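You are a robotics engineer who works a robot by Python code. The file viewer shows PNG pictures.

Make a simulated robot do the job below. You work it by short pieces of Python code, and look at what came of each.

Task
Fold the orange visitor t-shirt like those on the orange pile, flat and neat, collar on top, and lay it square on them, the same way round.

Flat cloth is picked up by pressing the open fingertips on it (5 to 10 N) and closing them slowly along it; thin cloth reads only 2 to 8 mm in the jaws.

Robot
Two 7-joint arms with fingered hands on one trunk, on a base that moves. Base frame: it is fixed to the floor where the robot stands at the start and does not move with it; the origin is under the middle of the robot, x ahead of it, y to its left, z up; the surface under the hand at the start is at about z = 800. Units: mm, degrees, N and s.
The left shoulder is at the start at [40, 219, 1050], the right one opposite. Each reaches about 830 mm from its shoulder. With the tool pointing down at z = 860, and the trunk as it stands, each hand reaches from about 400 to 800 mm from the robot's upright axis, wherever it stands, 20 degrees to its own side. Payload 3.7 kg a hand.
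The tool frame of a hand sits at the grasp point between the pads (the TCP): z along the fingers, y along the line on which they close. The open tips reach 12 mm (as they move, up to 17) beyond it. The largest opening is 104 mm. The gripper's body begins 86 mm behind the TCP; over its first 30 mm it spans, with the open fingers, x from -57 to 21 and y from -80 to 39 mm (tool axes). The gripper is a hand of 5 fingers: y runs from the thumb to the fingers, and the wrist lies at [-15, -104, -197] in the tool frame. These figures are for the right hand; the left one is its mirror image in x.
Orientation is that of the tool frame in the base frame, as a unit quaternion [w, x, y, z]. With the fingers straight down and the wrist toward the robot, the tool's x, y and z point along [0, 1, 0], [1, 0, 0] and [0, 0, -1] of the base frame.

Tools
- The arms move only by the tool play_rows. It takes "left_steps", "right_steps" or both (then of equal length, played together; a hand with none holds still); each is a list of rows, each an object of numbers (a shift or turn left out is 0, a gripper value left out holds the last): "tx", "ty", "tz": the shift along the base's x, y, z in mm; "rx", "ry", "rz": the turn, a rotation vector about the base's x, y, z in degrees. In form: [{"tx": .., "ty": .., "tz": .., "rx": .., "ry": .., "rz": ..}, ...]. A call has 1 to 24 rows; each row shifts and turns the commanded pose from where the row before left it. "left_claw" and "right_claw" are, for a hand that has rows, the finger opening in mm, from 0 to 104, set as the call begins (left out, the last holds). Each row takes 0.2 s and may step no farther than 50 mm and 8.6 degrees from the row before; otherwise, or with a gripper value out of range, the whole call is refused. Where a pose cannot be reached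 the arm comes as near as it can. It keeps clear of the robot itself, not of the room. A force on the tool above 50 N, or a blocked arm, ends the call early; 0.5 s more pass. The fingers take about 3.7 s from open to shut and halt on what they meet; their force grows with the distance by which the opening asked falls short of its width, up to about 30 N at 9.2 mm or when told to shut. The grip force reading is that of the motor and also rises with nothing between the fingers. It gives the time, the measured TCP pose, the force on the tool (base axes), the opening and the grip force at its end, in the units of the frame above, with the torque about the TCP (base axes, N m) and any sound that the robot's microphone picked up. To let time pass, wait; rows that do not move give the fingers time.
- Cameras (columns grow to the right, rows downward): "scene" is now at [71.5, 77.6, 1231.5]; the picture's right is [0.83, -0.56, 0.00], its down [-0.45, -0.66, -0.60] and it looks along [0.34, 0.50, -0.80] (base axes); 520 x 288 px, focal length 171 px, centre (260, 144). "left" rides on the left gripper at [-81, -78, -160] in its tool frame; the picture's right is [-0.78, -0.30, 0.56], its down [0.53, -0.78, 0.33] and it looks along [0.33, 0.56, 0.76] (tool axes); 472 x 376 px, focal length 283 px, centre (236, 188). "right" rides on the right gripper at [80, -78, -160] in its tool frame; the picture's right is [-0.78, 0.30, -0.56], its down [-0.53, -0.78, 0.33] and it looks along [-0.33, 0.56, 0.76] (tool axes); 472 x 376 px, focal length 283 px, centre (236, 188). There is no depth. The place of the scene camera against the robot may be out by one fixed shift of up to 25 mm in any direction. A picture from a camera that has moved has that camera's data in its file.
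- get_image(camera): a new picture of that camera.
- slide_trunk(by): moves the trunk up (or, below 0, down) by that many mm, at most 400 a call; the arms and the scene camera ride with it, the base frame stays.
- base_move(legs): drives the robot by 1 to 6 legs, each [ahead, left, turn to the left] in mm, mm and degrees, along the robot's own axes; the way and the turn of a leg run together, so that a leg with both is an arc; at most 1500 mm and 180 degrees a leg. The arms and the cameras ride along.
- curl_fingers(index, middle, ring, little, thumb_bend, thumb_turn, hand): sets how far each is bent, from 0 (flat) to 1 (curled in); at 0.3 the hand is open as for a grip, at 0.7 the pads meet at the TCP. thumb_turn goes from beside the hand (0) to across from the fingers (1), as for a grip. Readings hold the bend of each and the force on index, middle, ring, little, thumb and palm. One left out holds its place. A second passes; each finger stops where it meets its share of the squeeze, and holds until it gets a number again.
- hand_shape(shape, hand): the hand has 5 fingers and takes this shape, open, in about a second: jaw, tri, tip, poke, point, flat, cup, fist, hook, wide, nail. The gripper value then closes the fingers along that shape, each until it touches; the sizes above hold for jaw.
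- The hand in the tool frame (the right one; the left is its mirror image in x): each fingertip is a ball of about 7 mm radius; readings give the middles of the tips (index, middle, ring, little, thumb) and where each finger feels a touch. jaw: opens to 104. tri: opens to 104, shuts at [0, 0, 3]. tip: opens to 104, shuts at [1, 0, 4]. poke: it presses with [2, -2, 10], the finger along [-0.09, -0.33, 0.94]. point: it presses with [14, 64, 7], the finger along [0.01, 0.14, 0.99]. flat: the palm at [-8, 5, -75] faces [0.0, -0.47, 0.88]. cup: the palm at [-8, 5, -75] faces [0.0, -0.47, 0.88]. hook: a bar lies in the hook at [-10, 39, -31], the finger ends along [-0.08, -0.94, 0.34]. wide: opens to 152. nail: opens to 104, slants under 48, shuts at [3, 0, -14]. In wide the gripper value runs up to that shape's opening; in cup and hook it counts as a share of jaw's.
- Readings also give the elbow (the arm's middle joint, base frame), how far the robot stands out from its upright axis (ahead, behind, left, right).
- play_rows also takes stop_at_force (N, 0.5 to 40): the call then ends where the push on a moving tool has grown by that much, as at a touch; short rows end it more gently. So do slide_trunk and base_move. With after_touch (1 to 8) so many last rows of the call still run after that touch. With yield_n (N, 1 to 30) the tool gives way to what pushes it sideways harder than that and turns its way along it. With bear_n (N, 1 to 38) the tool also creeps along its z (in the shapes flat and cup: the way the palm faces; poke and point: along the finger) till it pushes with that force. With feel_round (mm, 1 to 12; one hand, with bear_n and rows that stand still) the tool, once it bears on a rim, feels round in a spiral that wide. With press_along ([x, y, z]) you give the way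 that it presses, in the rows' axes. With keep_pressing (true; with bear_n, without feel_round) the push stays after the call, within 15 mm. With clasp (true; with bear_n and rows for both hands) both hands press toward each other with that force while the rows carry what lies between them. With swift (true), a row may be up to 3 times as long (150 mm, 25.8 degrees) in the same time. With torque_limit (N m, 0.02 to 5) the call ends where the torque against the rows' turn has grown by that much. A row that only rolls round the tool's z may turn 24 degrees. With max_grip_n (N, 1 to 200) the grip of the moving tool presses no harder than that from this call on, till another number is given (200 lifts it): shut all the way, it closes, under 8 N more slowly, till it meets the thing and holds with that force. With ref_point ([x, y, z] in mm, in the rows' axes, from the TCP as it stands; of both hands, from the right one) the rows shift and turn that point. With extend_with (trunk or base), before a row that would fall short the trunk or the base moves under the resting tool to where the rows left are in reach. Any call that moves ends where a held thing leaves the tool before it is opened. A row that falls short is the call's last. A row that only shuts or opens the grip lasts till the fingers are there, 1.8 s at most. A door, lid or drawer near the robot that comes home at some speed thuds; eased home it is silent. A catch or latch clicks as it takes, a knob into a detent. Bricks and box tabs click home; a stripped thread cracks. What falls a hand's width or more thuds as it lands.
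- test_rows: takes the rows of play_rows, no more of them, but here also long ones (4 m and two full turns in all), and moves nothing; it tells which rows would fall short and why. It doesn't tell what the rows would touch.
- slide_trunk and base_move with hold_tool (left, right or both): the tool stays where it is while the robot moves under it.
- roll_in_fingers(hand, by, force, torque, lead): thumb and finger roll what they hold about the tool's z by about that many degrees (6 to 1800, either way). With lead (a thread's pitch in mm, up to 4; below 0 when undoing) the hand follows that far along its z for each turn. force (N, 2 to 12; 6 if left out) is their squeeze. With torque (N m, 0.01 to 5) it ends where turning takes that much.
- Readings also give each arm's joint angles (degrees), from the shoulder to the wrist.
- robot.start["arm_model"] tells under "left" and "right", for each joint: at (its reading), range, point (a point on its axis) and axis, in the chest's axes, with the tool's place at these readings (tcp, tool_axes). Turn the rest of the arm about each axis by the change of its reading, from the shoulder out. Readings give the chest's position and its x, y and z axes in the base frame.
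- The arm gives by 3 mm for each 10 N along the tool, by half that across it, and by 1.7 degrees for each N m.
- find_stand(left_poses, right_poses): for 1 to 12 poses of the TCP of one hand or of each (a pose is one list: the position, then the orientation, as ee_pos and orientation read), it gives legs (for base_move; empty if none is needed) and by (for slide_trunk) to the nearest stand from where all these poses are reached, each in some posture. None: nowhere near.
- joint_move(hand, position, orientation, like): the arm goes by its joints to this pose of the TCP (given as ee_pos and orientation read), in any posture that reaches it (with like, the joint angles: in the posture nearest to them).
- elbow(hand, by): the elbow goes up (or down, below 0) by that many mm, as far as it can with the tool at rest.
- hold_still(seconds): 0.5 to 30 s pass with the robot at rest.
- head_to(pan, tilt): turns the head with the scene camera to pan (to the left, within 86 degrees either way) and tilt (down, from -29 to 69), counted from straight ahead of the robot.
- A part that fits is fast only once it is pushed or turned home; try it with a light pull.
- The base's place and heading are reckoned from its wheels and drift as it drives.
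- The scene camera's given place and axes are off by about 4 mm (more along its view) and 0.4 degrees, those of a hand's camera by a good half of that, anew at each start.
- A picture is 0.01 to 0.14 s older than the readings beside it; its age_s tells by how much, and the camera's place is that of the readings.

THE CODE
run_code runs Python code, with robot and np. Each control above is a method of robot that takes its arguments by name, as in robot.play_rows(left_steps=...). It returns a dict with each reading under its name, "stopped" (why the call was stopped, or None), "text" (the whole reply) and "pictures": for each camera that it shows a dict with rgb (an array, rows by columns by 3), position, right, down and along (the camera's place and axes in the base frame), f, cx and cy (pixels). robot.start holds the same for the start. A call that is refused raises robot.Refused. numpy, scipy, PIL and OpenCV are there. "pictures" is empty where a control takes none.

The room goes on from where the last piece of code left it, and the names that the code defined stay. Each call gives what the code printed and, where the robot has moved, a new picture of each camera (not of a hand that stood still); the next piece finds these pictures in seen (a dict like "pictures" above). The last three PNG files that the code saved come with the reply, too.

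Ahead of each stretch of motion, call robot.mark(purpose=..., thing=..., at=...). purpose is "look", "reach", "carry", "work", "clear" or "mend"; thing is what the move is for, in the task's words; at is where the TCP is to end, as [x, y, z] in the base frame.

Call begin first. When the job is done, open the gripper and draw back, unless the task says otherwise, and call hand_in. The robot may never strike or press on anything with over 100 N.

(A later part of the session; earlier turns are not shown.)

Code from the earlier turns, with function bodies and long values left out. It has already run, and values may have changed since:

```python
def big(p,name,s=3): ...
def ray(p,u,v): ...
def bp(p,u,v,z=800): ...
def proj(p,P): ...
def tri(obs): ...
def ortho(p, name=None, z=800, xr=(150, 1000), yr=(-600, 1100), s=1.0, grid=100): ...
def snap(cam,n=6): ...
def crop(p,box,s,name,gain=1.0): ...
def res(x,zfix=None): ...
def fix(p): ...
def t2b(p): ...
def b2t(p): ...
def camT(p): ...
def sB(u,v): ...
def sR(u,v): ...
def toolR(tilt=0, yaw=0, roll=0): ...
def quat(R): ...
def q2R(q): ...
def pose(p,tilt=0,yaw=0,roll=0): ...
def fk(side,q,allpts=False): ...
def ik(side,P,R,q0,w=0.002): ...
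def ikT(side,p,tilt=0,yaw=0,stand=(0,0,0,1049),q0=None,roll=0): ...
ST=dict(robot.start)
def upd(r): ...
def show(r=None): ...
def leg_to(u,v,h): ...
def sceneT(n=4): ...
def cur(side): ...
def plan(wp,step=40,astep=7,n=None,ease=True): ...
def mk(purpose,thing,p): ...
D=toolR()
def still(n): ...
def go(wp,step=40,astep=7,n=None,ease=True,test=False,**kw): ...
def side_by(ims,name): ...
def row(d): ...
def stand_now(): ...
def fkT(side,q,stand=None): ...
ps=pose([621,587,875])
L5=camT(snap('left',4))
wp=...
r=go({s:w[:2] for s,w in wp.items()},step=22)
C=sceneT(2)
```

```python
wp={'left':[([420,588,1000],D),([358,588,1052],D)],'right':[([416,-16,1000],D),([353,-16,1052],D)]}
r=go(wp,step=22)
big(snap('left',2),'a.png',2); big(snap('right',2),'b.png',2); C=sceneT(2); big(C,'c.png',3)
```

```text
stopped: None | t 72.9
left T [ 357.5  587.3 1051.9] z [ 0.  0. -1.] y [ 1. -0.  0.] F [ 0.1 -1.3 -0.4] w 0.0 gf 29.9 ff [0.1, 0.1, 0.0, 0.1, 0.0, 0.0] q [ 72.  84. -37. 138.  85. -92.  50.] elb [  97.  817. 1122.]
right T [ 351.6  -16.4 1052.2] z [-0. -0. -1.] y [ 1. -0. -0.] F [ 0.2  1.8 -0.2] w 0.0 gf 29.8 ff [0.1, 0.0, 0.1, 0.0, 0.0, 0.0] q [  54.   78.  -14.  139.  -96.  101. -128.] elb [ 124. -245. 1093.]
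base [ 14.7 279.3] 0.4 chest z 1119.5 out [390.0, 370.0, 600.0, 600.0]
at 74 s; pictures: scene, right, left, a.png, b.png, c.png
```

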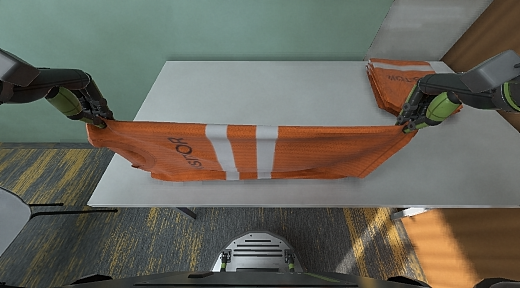

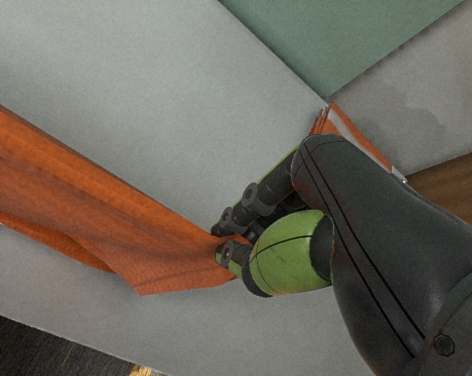

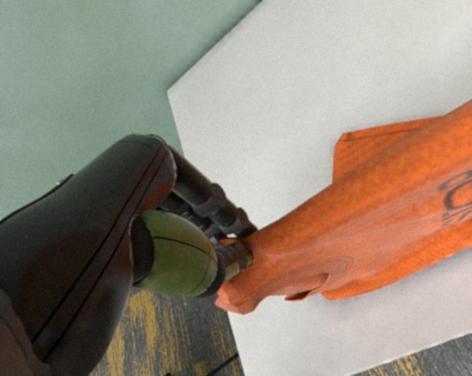

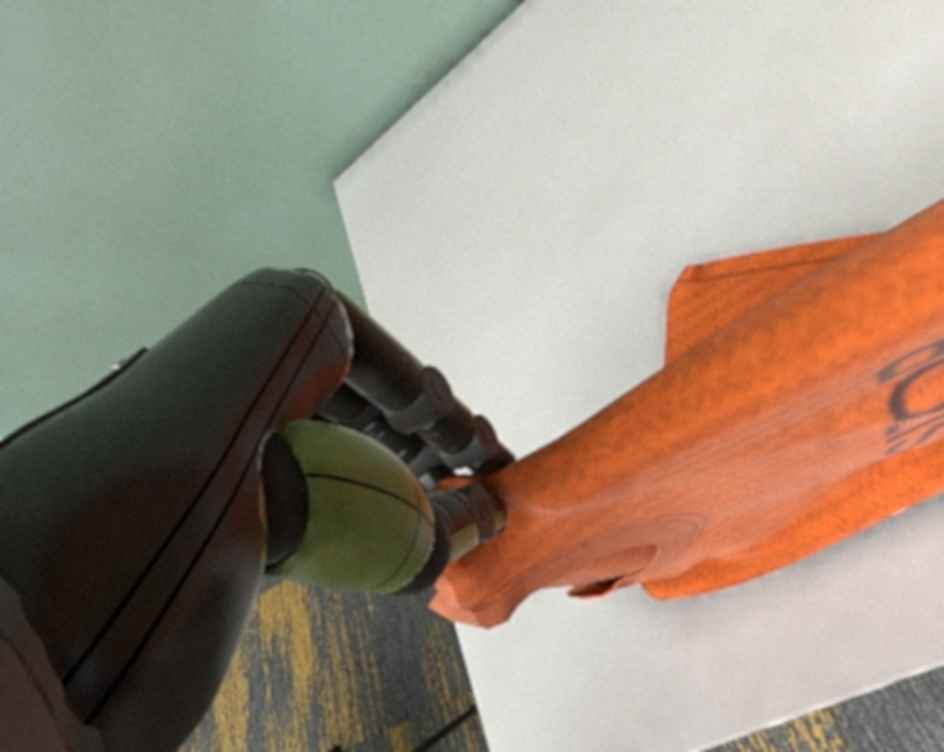

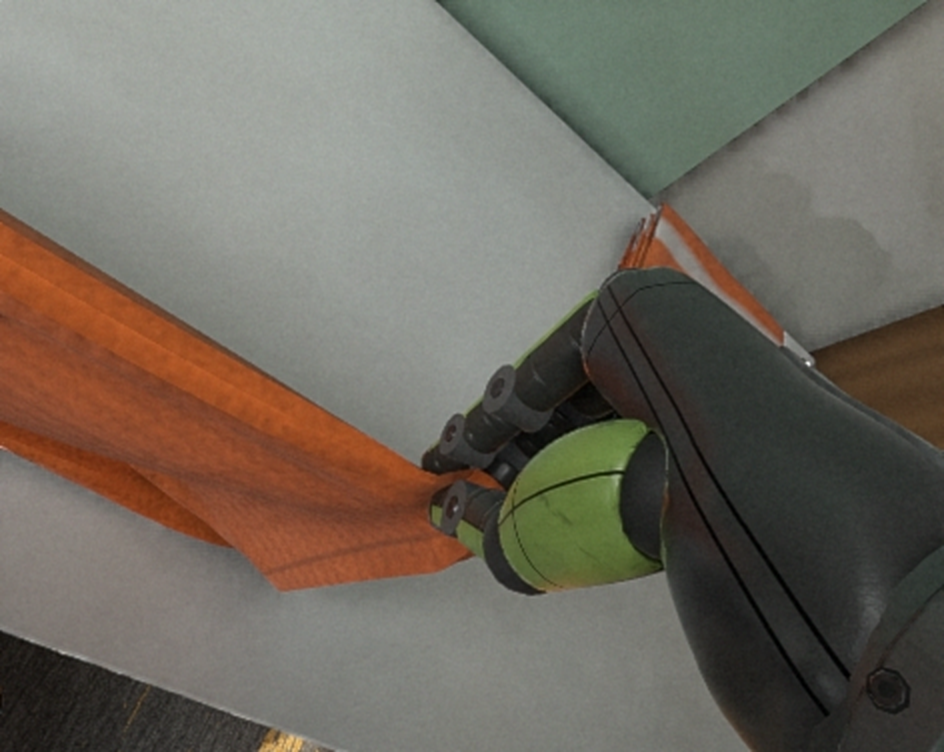

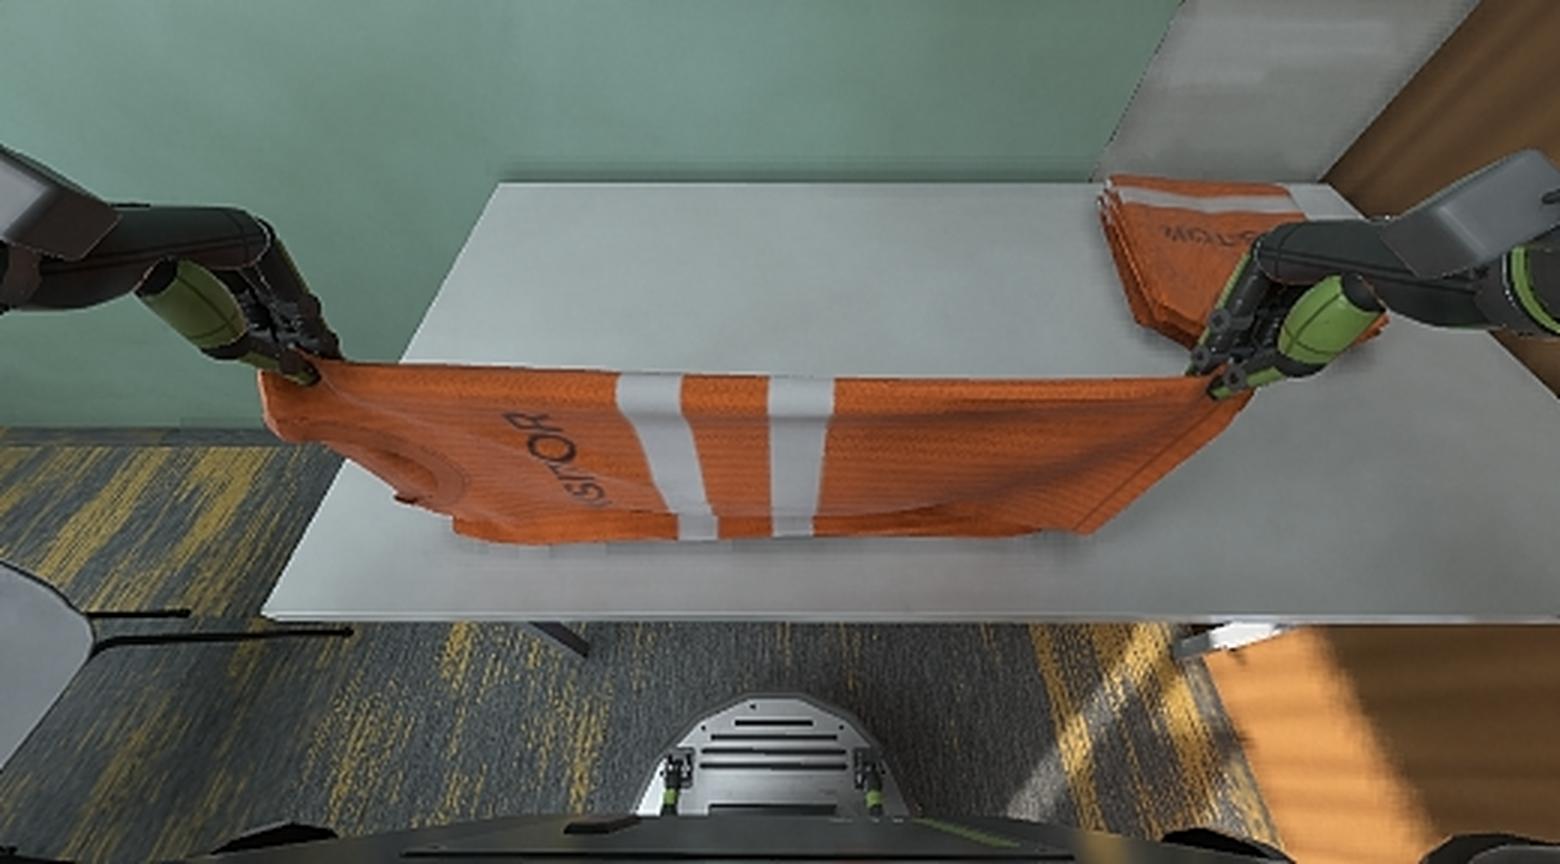

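```python
R6=camT(snap('right',4)); L6=camT(snap('left',4)); C=sceneT(4)
print('hem corner',tri([(C,1085/3,533/3),(R6,282/2,590/2)]))
print('sleeve tip',bp(L6,686/2,266/2,804).round())
print('shoulder foot',tri([(C,455/3,528/3),(L6,650/2,595/2)]))
print('collar tip',tri([(C,395/3,497/3),(L6,568/2,594/2)]))
print('foot',bp(C,800/3,538/3,810).round(), bp(C,550/3,545/3,810).round())
ortho(L6,'a.png',z=804,xr=(250,750),yr=(250,750),s=2,grid=50)
```

```text
hem corner (array([329.20703318, -37.01243388, 824.17270475]), [1.4, 1.4])
sleeve tip [547. 478. 804.]
shoulder foot (array([342.85239213, 622.99813714, 799.05679948]), [0.0, 0.0])
collar tip (array([354.38723549, 658.15938678, 851.90411384]), [1.6, 1.6])
foot [328. 252. 810.] [320. 511. 810.]
at 74 s; pictures: a.png
```

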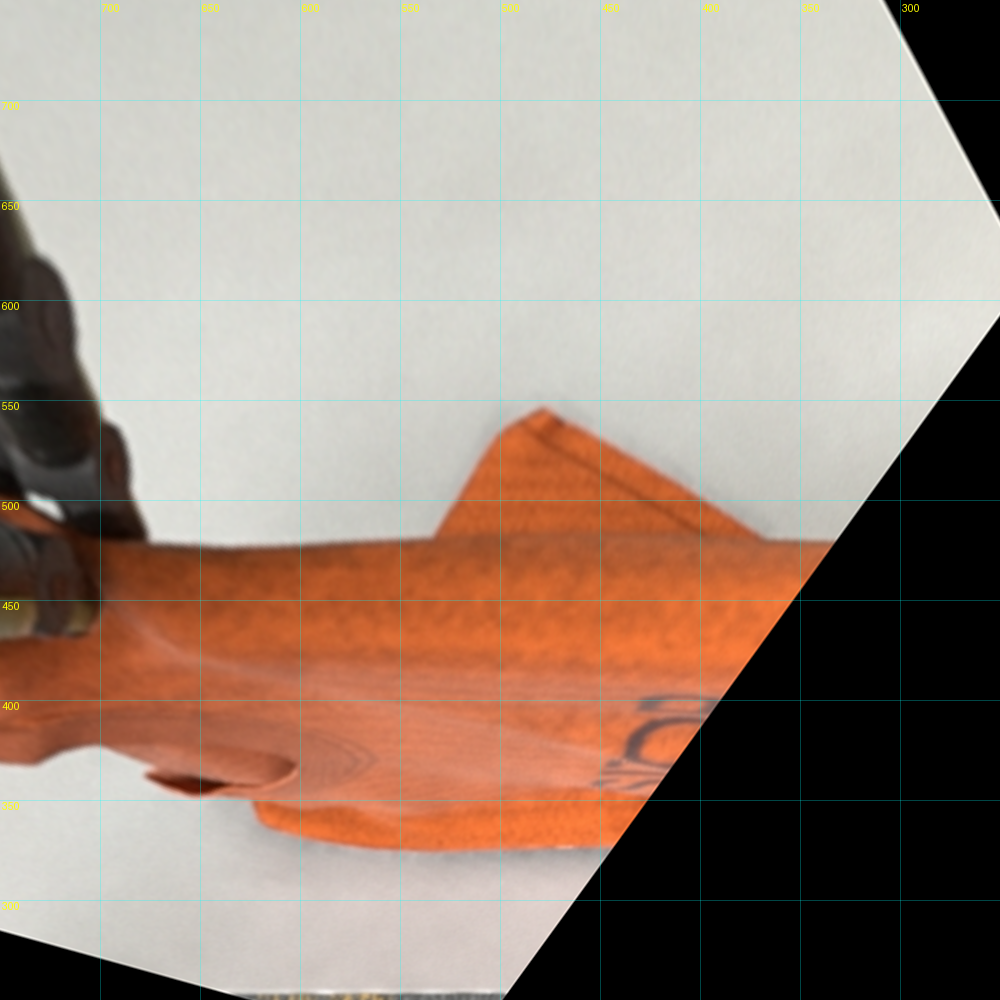

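```python
mk("work","fold the t-shirt's far side under",[598,-16,820])
path3=[(376,1041,0),(404,1018,0),(445,972,0),(484,912,-4),(528,868,-10),(568,840,-16),(598,820,-20)]
wp={'left':[([u+5,588,z],toolR(t)) for u,z,t in path3],'right':[([u,-16,z],toolR(t)) for u,z,t in path3]}
go(wp,step=20,test=True)
r=go({s:w[:4] for s,w in wp.items()},step=20)
big(snap('left',2),'a.png',2); big(snap('right',2),'b.png',2); C=sceneT(2); big(C,'c.png',3)
```

```text
19 rows: every row is in reach
left fingertips at the last pose, as now bent (base frame): [[387.0, 744.0, 815.0], [380.0, 763.0, 816.0], [375.0, 776.0, 820.0], [375.0, 793.0, 830.0], [375.0, 749.0, 820.0]]
right fingertips at the last pose, as now bent (base frame): [[571.0, 183.0, 815.0], [578.0, 164.0, 815.0], [581.0, 150.0, 819.0], [591.0, 138.0, 830.0], [565.0, 171.0, 819.0]]
stopped: None | t 77.1
left T [489.3 588.4 912.2] z [-0.07 -0.01 -1.  ] y [ 1.    0.   -0.07] F [ 0.1 -1.1 -0.1] w 0.0 gf 29.9 ff [0.1, 0.0, 0.1, 0.0, 0.0, 0.0] q [ 59.  67. -53. 116.  60. -77.  44.] elb [ 176.  788. 1059.]
right T [485.  -15.8 911.4] z [-0.07  0.   -1.  ] y [ 1.    0.01 -0.07] F [-0.2  1.4 -0.1] w 0.0 gf 30.7 ff [0.0, 0.0, 0.1, 0.1, 0.1, 0.1] q [  44.   61.  -34.  117. -125.   86. -140.] elb [ 182. -208. 1013.]
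base [ 14.7 279.3] 0.4 chest z 1119.5 out [530.0, 370.0, 580.0, 570.0]
at 78 s; pictures: scene, right, left, a.png, b.png, c.png
```

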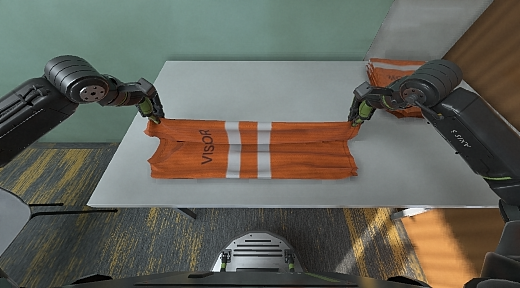

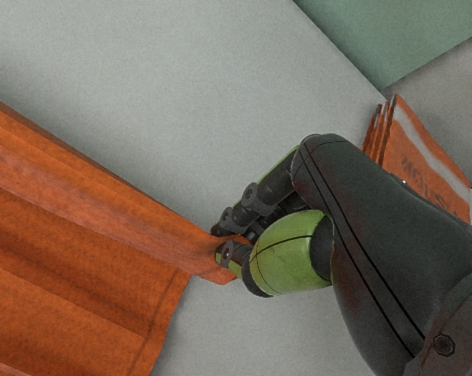

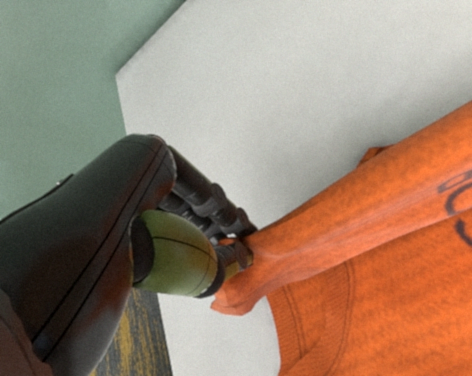

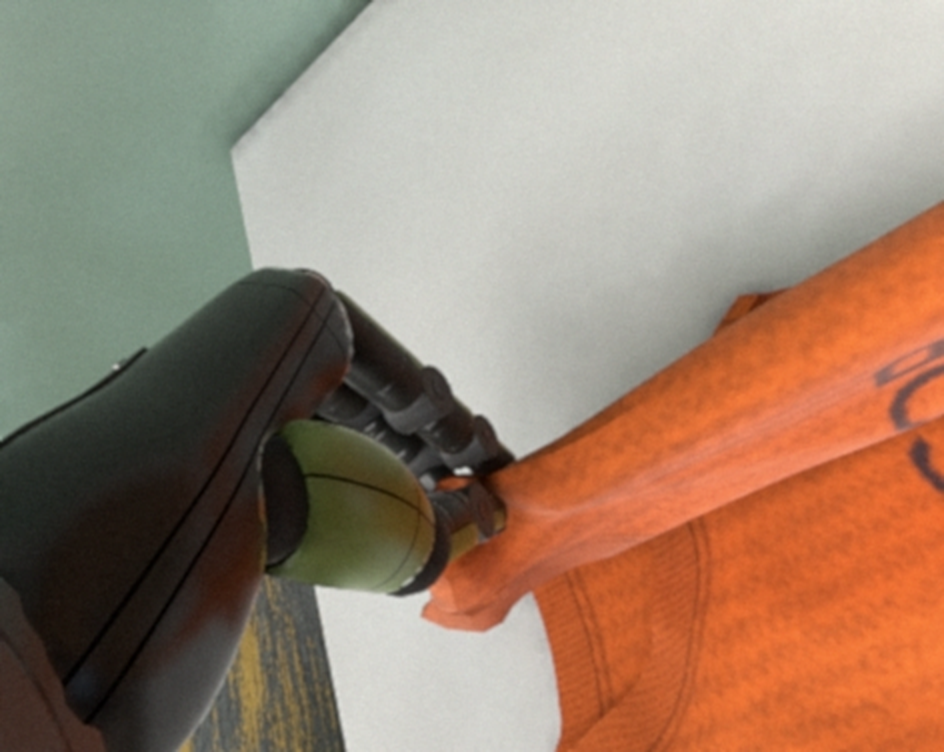

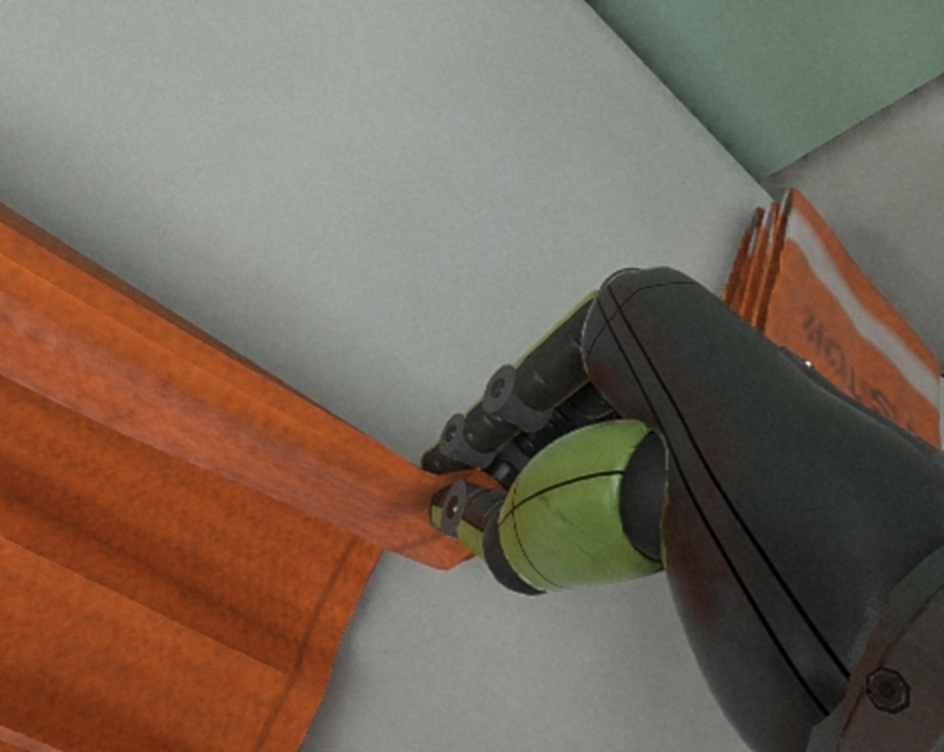

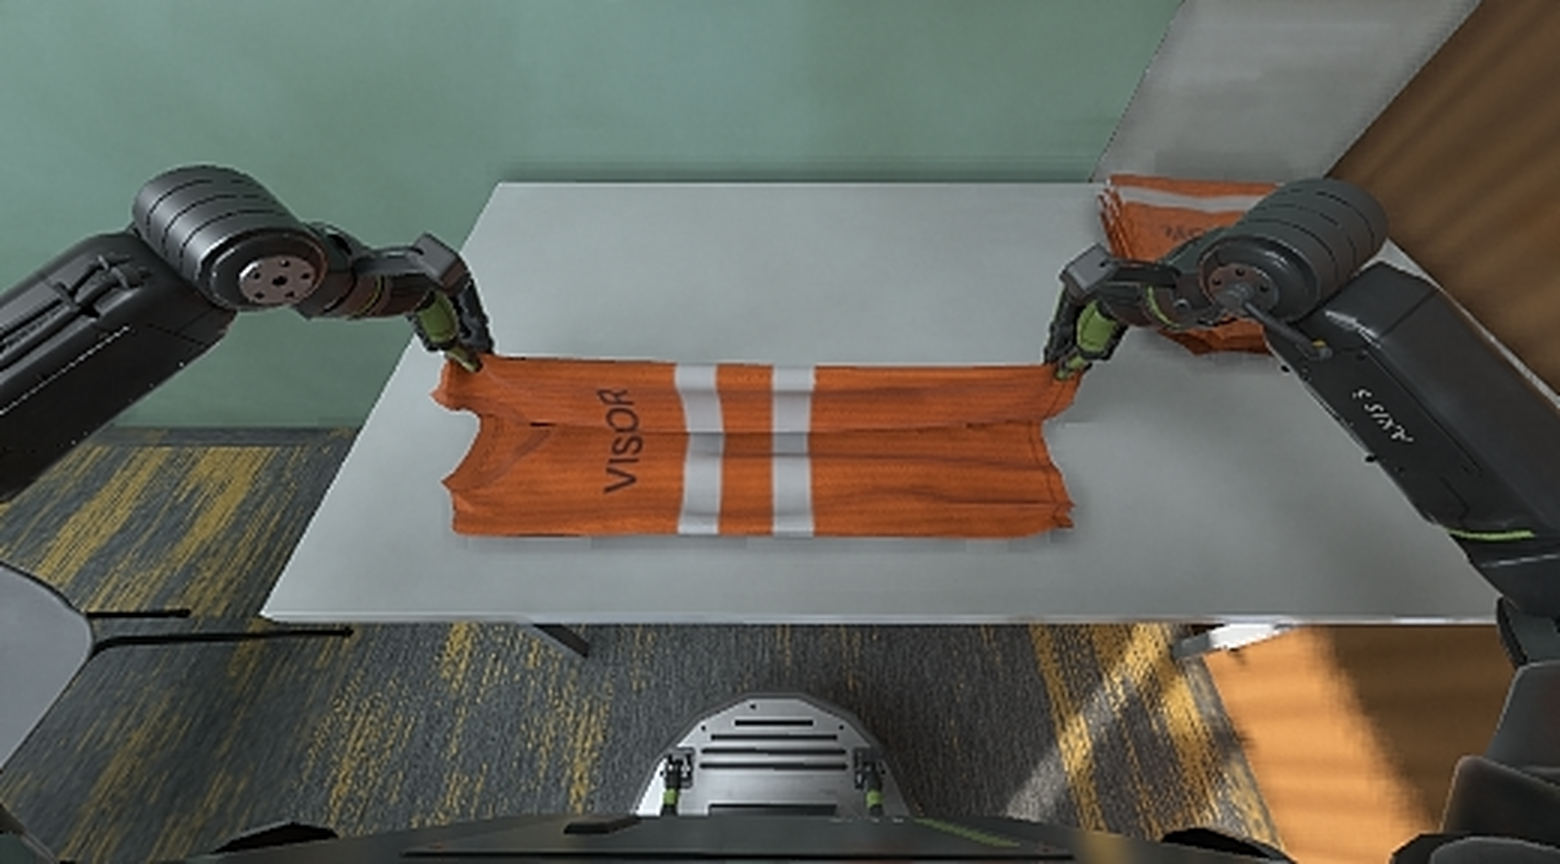

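```python
path4=[(528,868,-10),(568,840,-16),(599,820,-20)]
wp={'left':[([u+2,588,z],toolR(t)) for u,z,t in path4],'right':[([u,-16,z],toolR(t)) for u,z,t in path4]}
r=go(wp,step=18)
big(snap('left',2),'a.png',2); big(snap('right',2),'b.png',2); C=sceneT(4); ortho(C,'c.png',z=808,xr=(250,750),yr=(-150,750),s=1.6,grid=50)
```

```text
stopped: None | t 83.2
left T [600.1 588.2 820.5] z [-0.35  0.   -0.94] y [ 0.94  0.   -0.35] F [-0.1 -1.   0. ] w 0.0 gf 29.4 ff [0.1, 0.0, 0.0, 0.0, 0.1, 0.0] q [ 66.  40. -59.  67.  61. -80.  22.] elb [ 288.  691. 1024.]
right T [598.6 -16.2 820.4] z [-0.34 -0.   -0.94] y [ 0.94 -0.   -0.34] F [-1.  1.  1.] w 0.0 gf 29.4 ff [0.0, 0.0, 0.1, 0.0, 0.1, 0.0] q [  58.   36.  -45.   69. -128.   85. -161.] elb [ 287. -112.  994.]
base [ 14.7 279.3] 0.4 chest z 1119.8 out [660.0, 370.0, 480.0, 470.0]
at 83 s; pictures: scene, right, left, a.png, b.png, c.png
```

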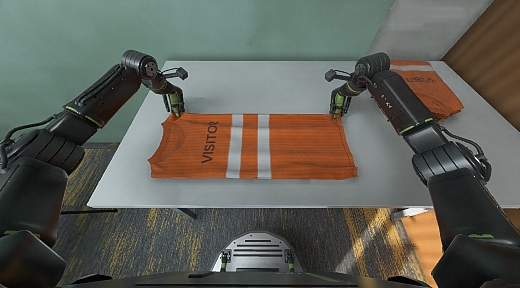

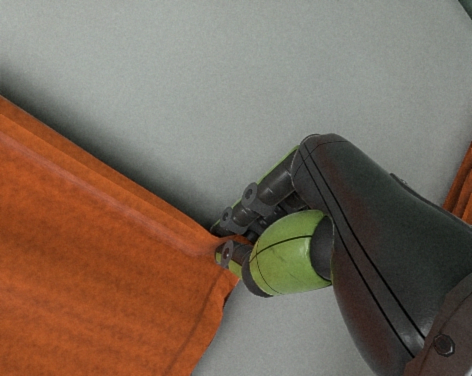

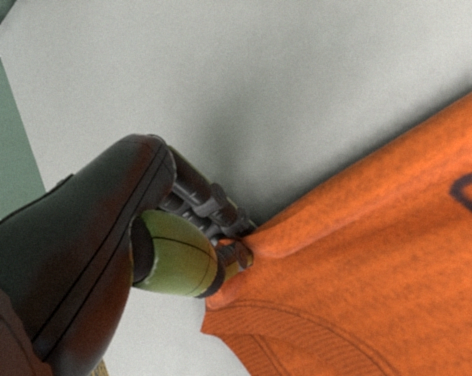

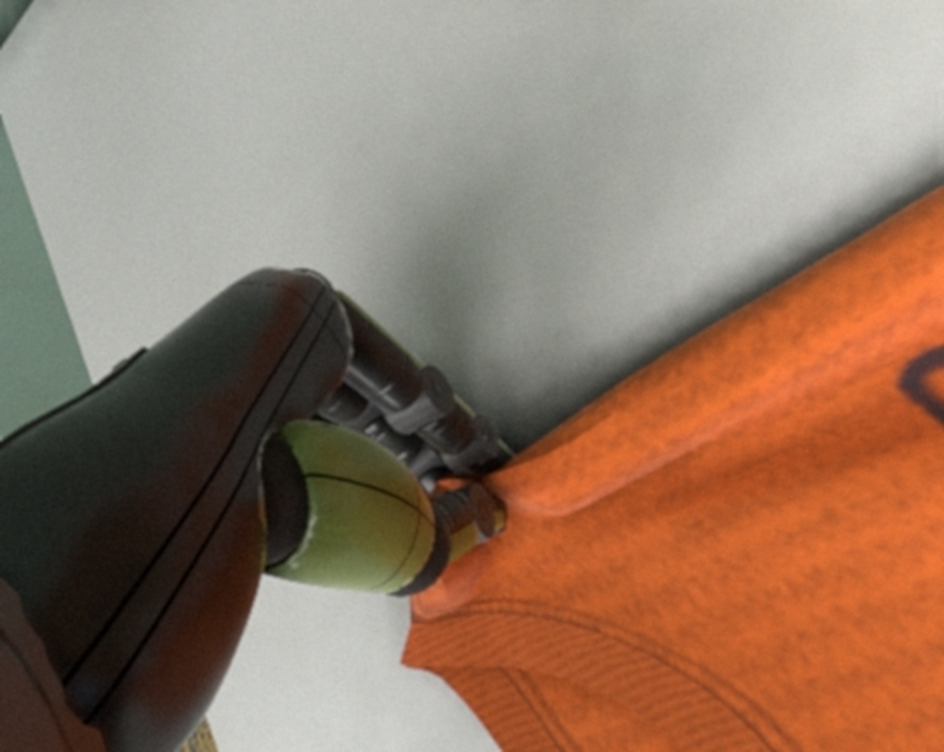

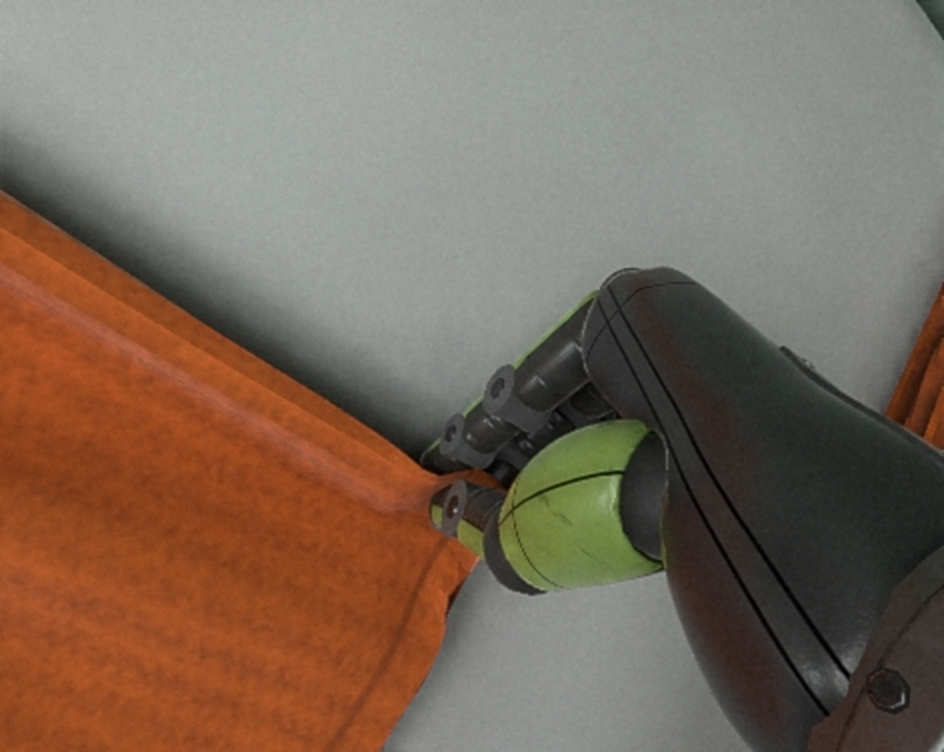

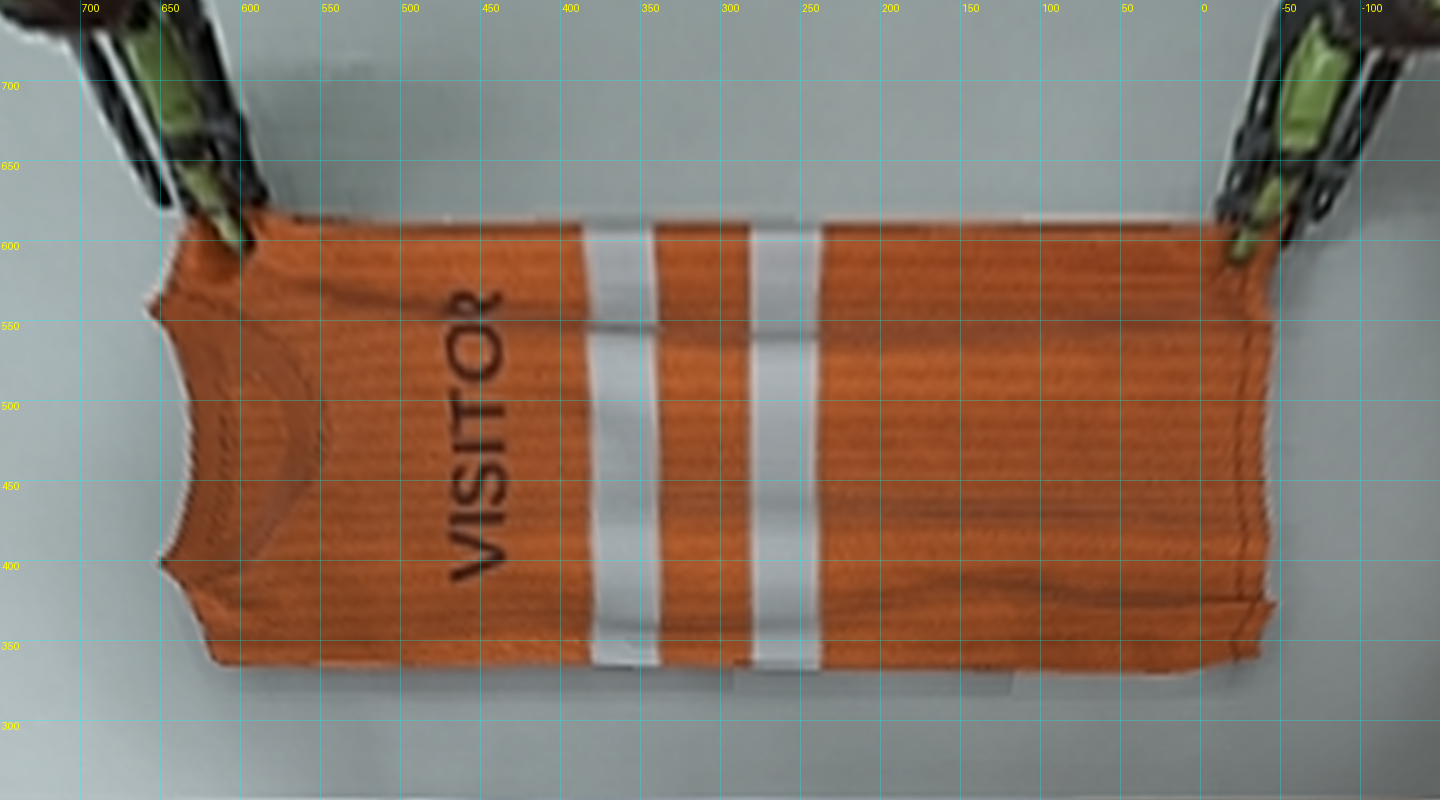

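```python
wp={'left':[([606,588,820],toolR(-22))],'right':[([610,-16,820],toolR(-22))]}
r=go(wp,n=3)
big(snap('left',2),'a.png',2); big(snap('right',2),'b.png',2); C=sceneT(4); ortho(C,'c.png',z=808,xr=(250,750),yr=(-150,750),s=1.6,grid=50)
```

```text
stopped: None | t 84.3
left T [607.2 588.4 819.6] z [-0.37  0.   -0.93] y [ 0.93  0.   -0.37] F [ 0.  -1.2  0.1] w 0.0 gf 30.3 ff [0.1, 0.0, 0.0, 0.0, 0.0, 0.0] q [ 67.  37. -60.  63.  61. -80.  20.] elb [ 297.  682. 1026.]
right T [610.5 -16.4 819.6] z [-0.38 -0.   -0.93] y [ 0.93 -0.   -0.38] F [-1.1  1.1  0.9] w 0.0 gf 29.9 ff [0.1, 0.1, 0.0, 0.1, 0.0, 0.0] q [  62.   33.  -46.   62. -128.   86. -164.] elb [ 302.  -97. 1003.]
base [ 14.8 279.3] 0.4 chest z 1119.8 out [670.0, 370.0, 470.0, 460.0]
at 85 s; pictures: scene, right, left, a.png, b.png, c.png
```

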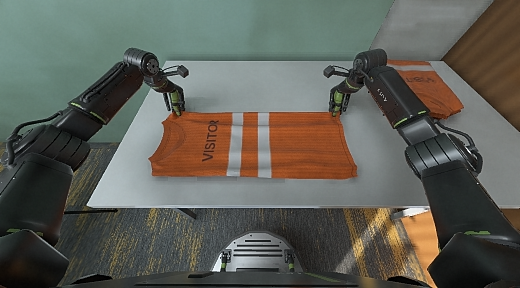

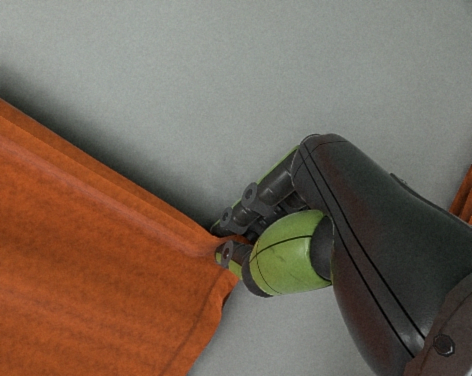

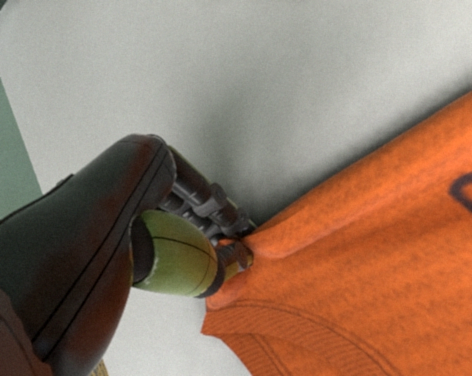

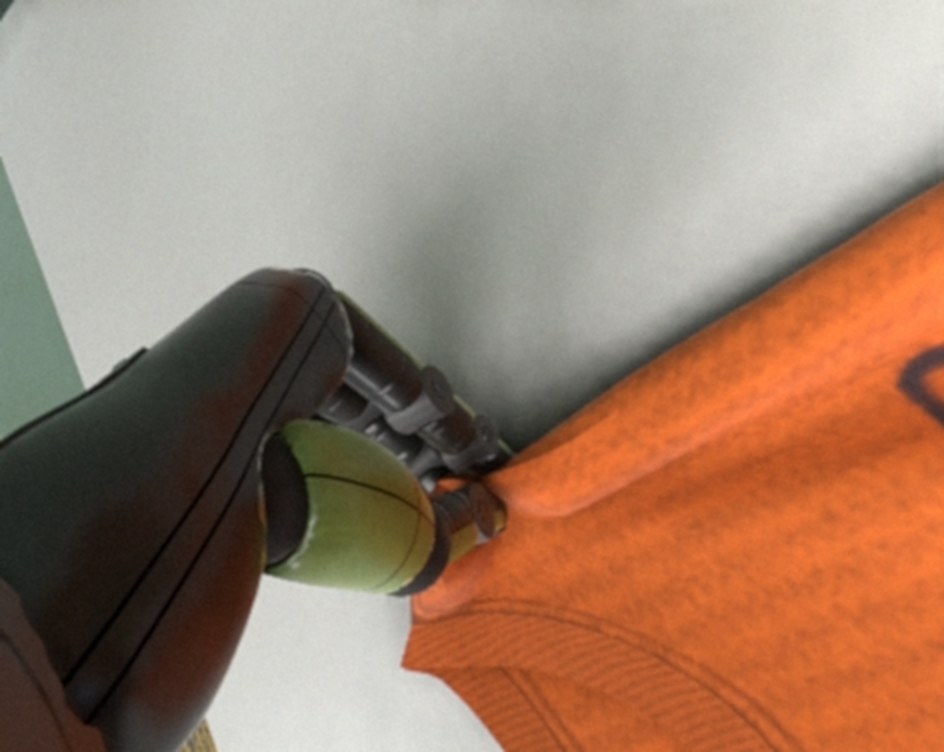

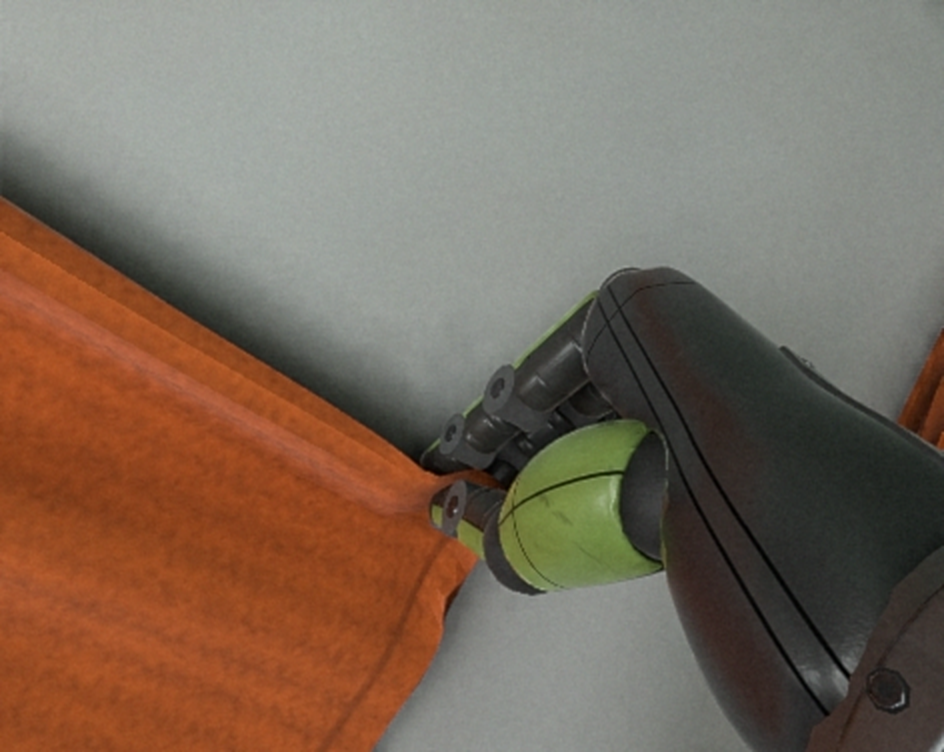

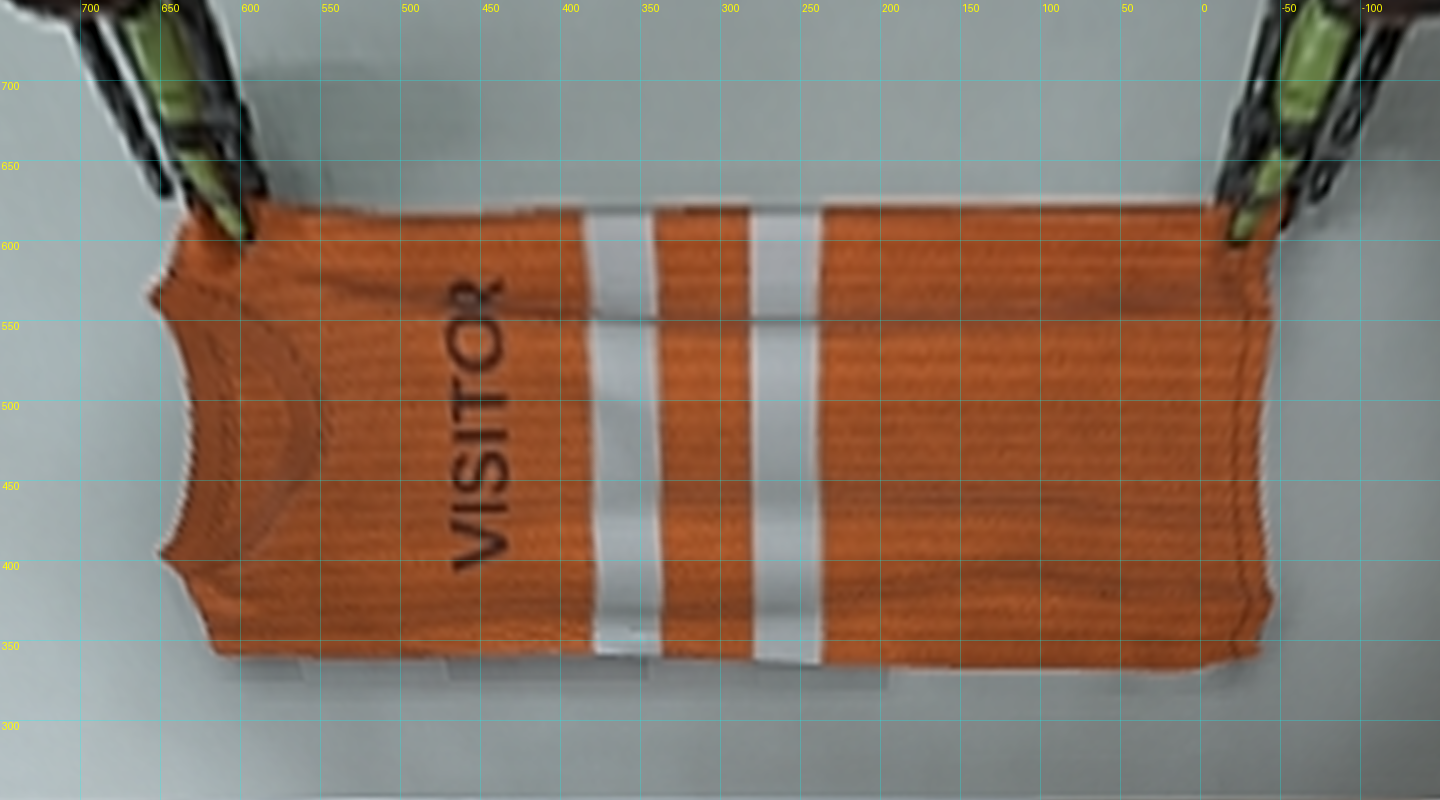

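```python
mk("clear","orange visitor t-shirt, far fold",[620,-35,880])
wp={'left':[([607,585,824],toolR(-22))],'right':[([610,-13,824],toolR(-22))]}
r=go(wp,n=6,ease=False,left_claw=36,right_claw=36)
wp={'left':[([622,596,838],toolR(-19)),([622,605,880],toolR(-8))],'right':[([625,-26,838],toolR(-19)),([625,-35,880],toolR(-8))]}
r=go(wp,step=18,left_claw=50,right_claw=50)
big(snap('left',2),'a.png',2); big(snap('right',2),'b.png',2); C=sceneT(6); ortho(C,'c.png',z=808,xr=(250,750),yr=(-150,750),s=1.6,grid=50)
```

```text
stopped: None | t 86.8
left T [607.3 585.  823.8] z [-0.38  0.   -0.93] y [ 0.93  0.   -0.38] F [-0.2  0.1 -0.2] w 36.6 gf 0.1 ff [0.0, 0.0, 0.1, 0.0, 0.0, 0.0] q [ 67.  37. -60.  62.  61. -81.  20.] elb [ 299.  679. 1028.]
right T [609.1 -12.3 823.4] z [-0.37 -0.   -0.93] y [ 0.93 -0.   -0.37] F [-0.7 -0.3 -0.3] w 37.3 gf 0.1 ff [0.0, 0.0, 0.0, 0.0, 0.0, 0.1] q [  62.   33.  -47.   63. -128.   86. -163.] elb [ 301.  -98. 1003.]
base [ 14.7 279.3] 0.4 chest z 1119.8 out [670.0, 370.0, 470.0, 460.0]
stopped: None | t 88.3
left T [621.8 604.6 880.5] z [-0.14 -0.   -0.99] y [ 0.99 -0.   -0.14] F [0.1 0.1 0.3] w 49.5 gf 0.0 ff [0.0, 0.0, 0.1, 0.0, 0.1, 0.1] q [ 68.  46. -58.  76.  60. -74.  24.] elb [ 272.  718. 1044.]
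right T [624.7 -35.3 880.2] z [-0.14 -0.   -0.99] y [ 0.99 -0.   -0.14] F [ 0.   0.1 -0.2] w 49.5 gf 0.1 ff [0.1, 0.0, 0.0, 0.1, 0.0, 0.1] q [  60.   41.  -42.   76. -130.   82. -160.] elb [ 277. -133. 1007.]
base [ 14.7 279.3] 0.4 chest z 1119.8 out [680.0, 370.0, 510.0, 490.0]
at 88 s; pictures: scene, right, left, a.png, b.png, c.png
```

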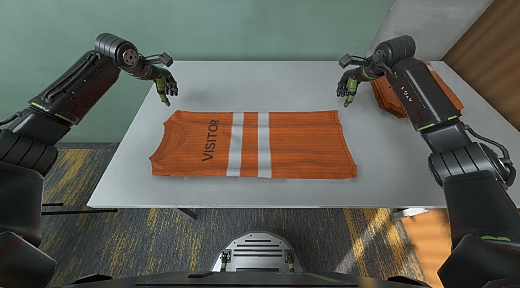

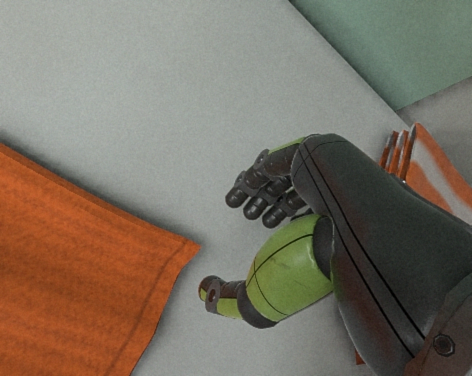

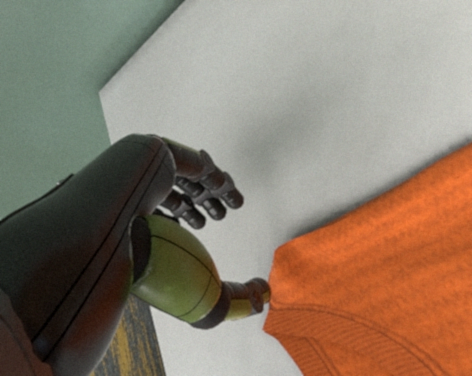

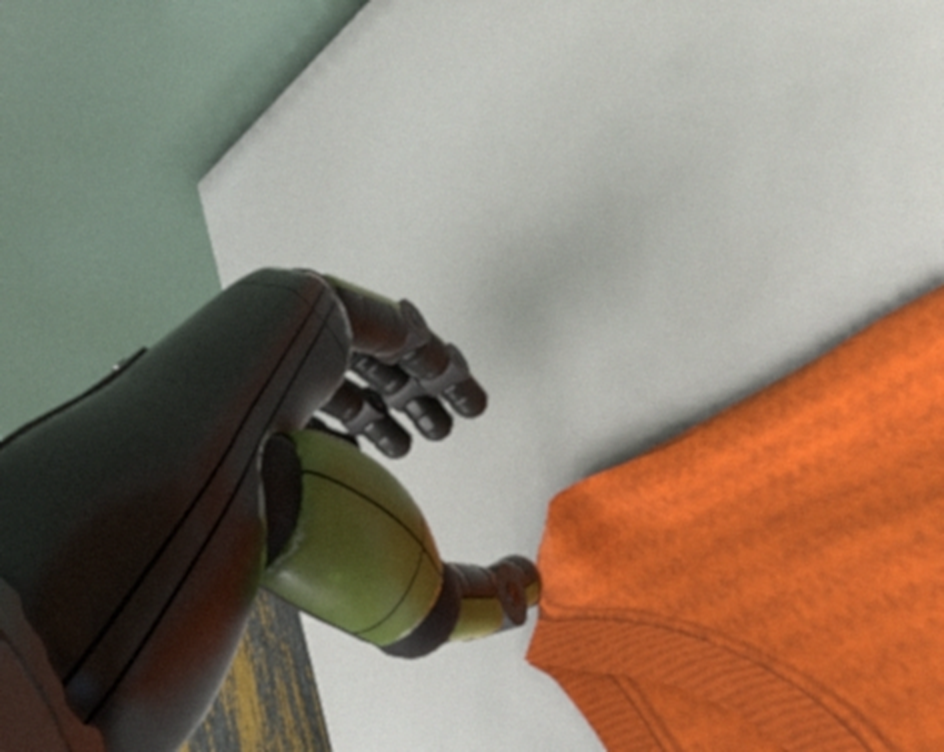

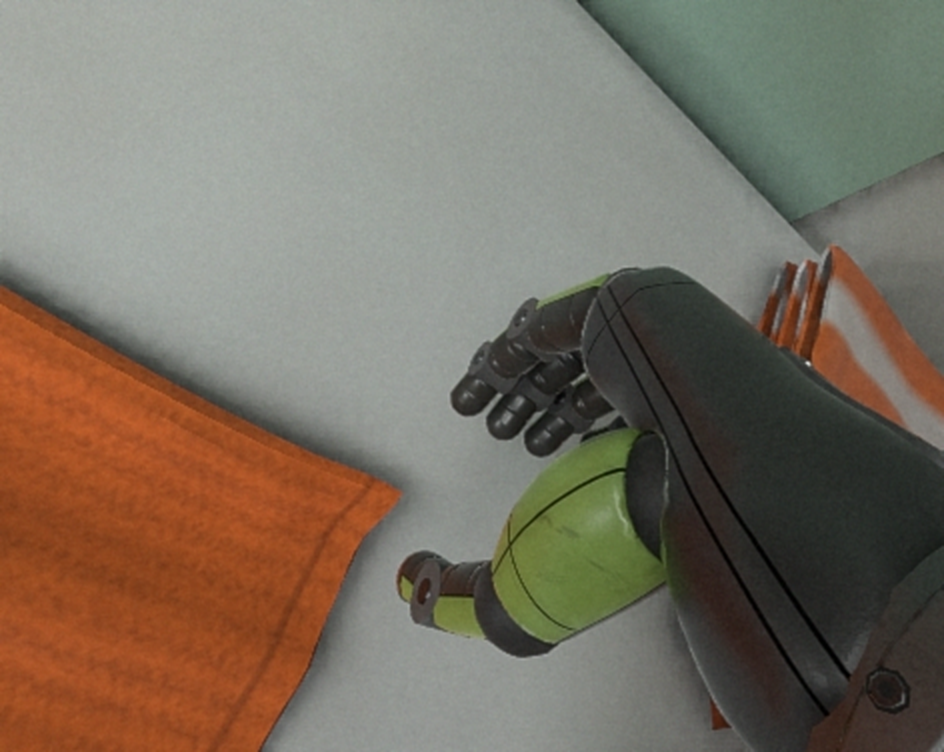

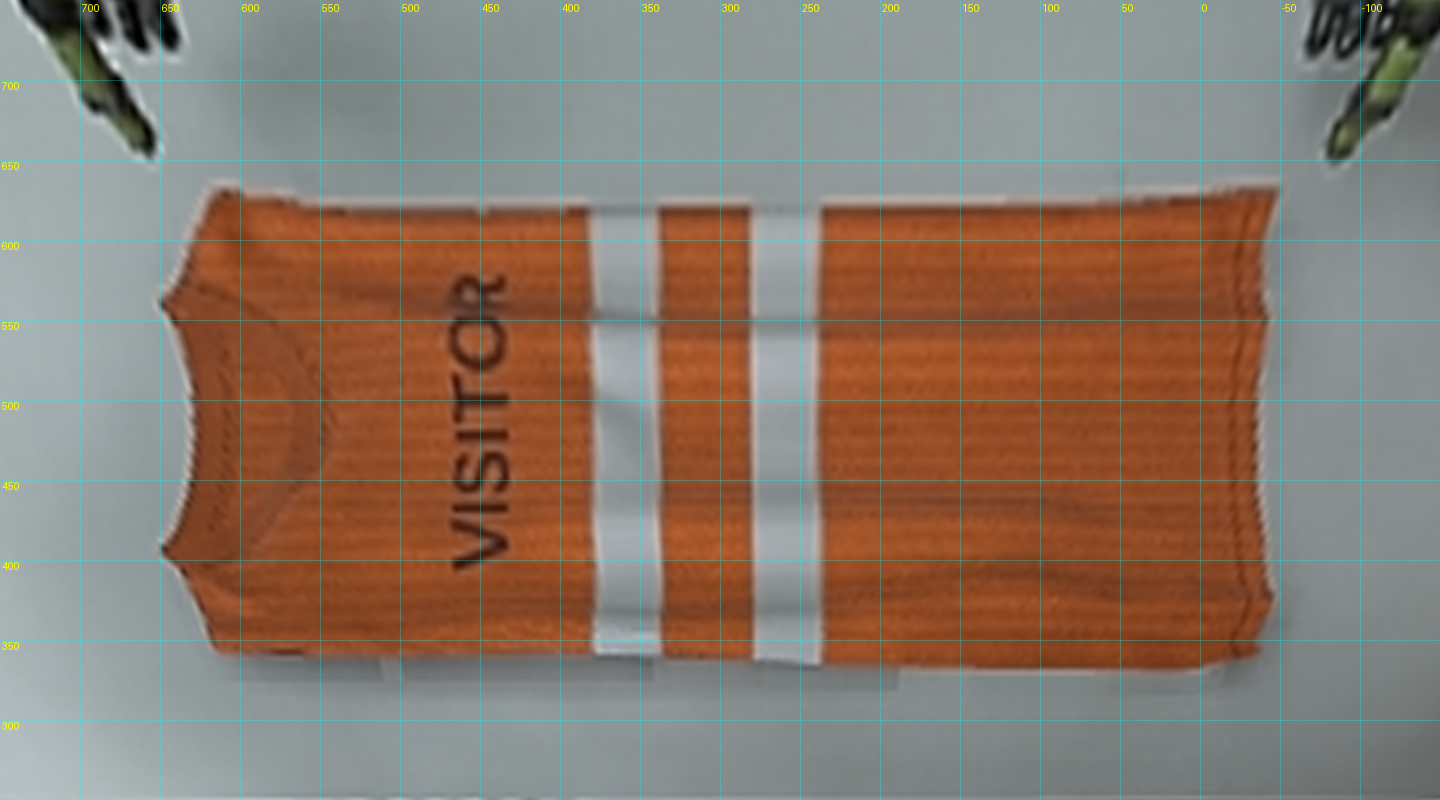

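```python
R7=camT(snap('right',8)); L7=camT(snap('left',8)); C=sceneT(10)
crop(C,(290,100,370,190),12,'a.png',1.4); crop(R7,(60,200,220,376),6,'b.png',1.5); crop(C,(140,100,290,190),10,'c.png',1.4)
```

```text
at 88 s; pictures: a.png, b.png, c.png
```

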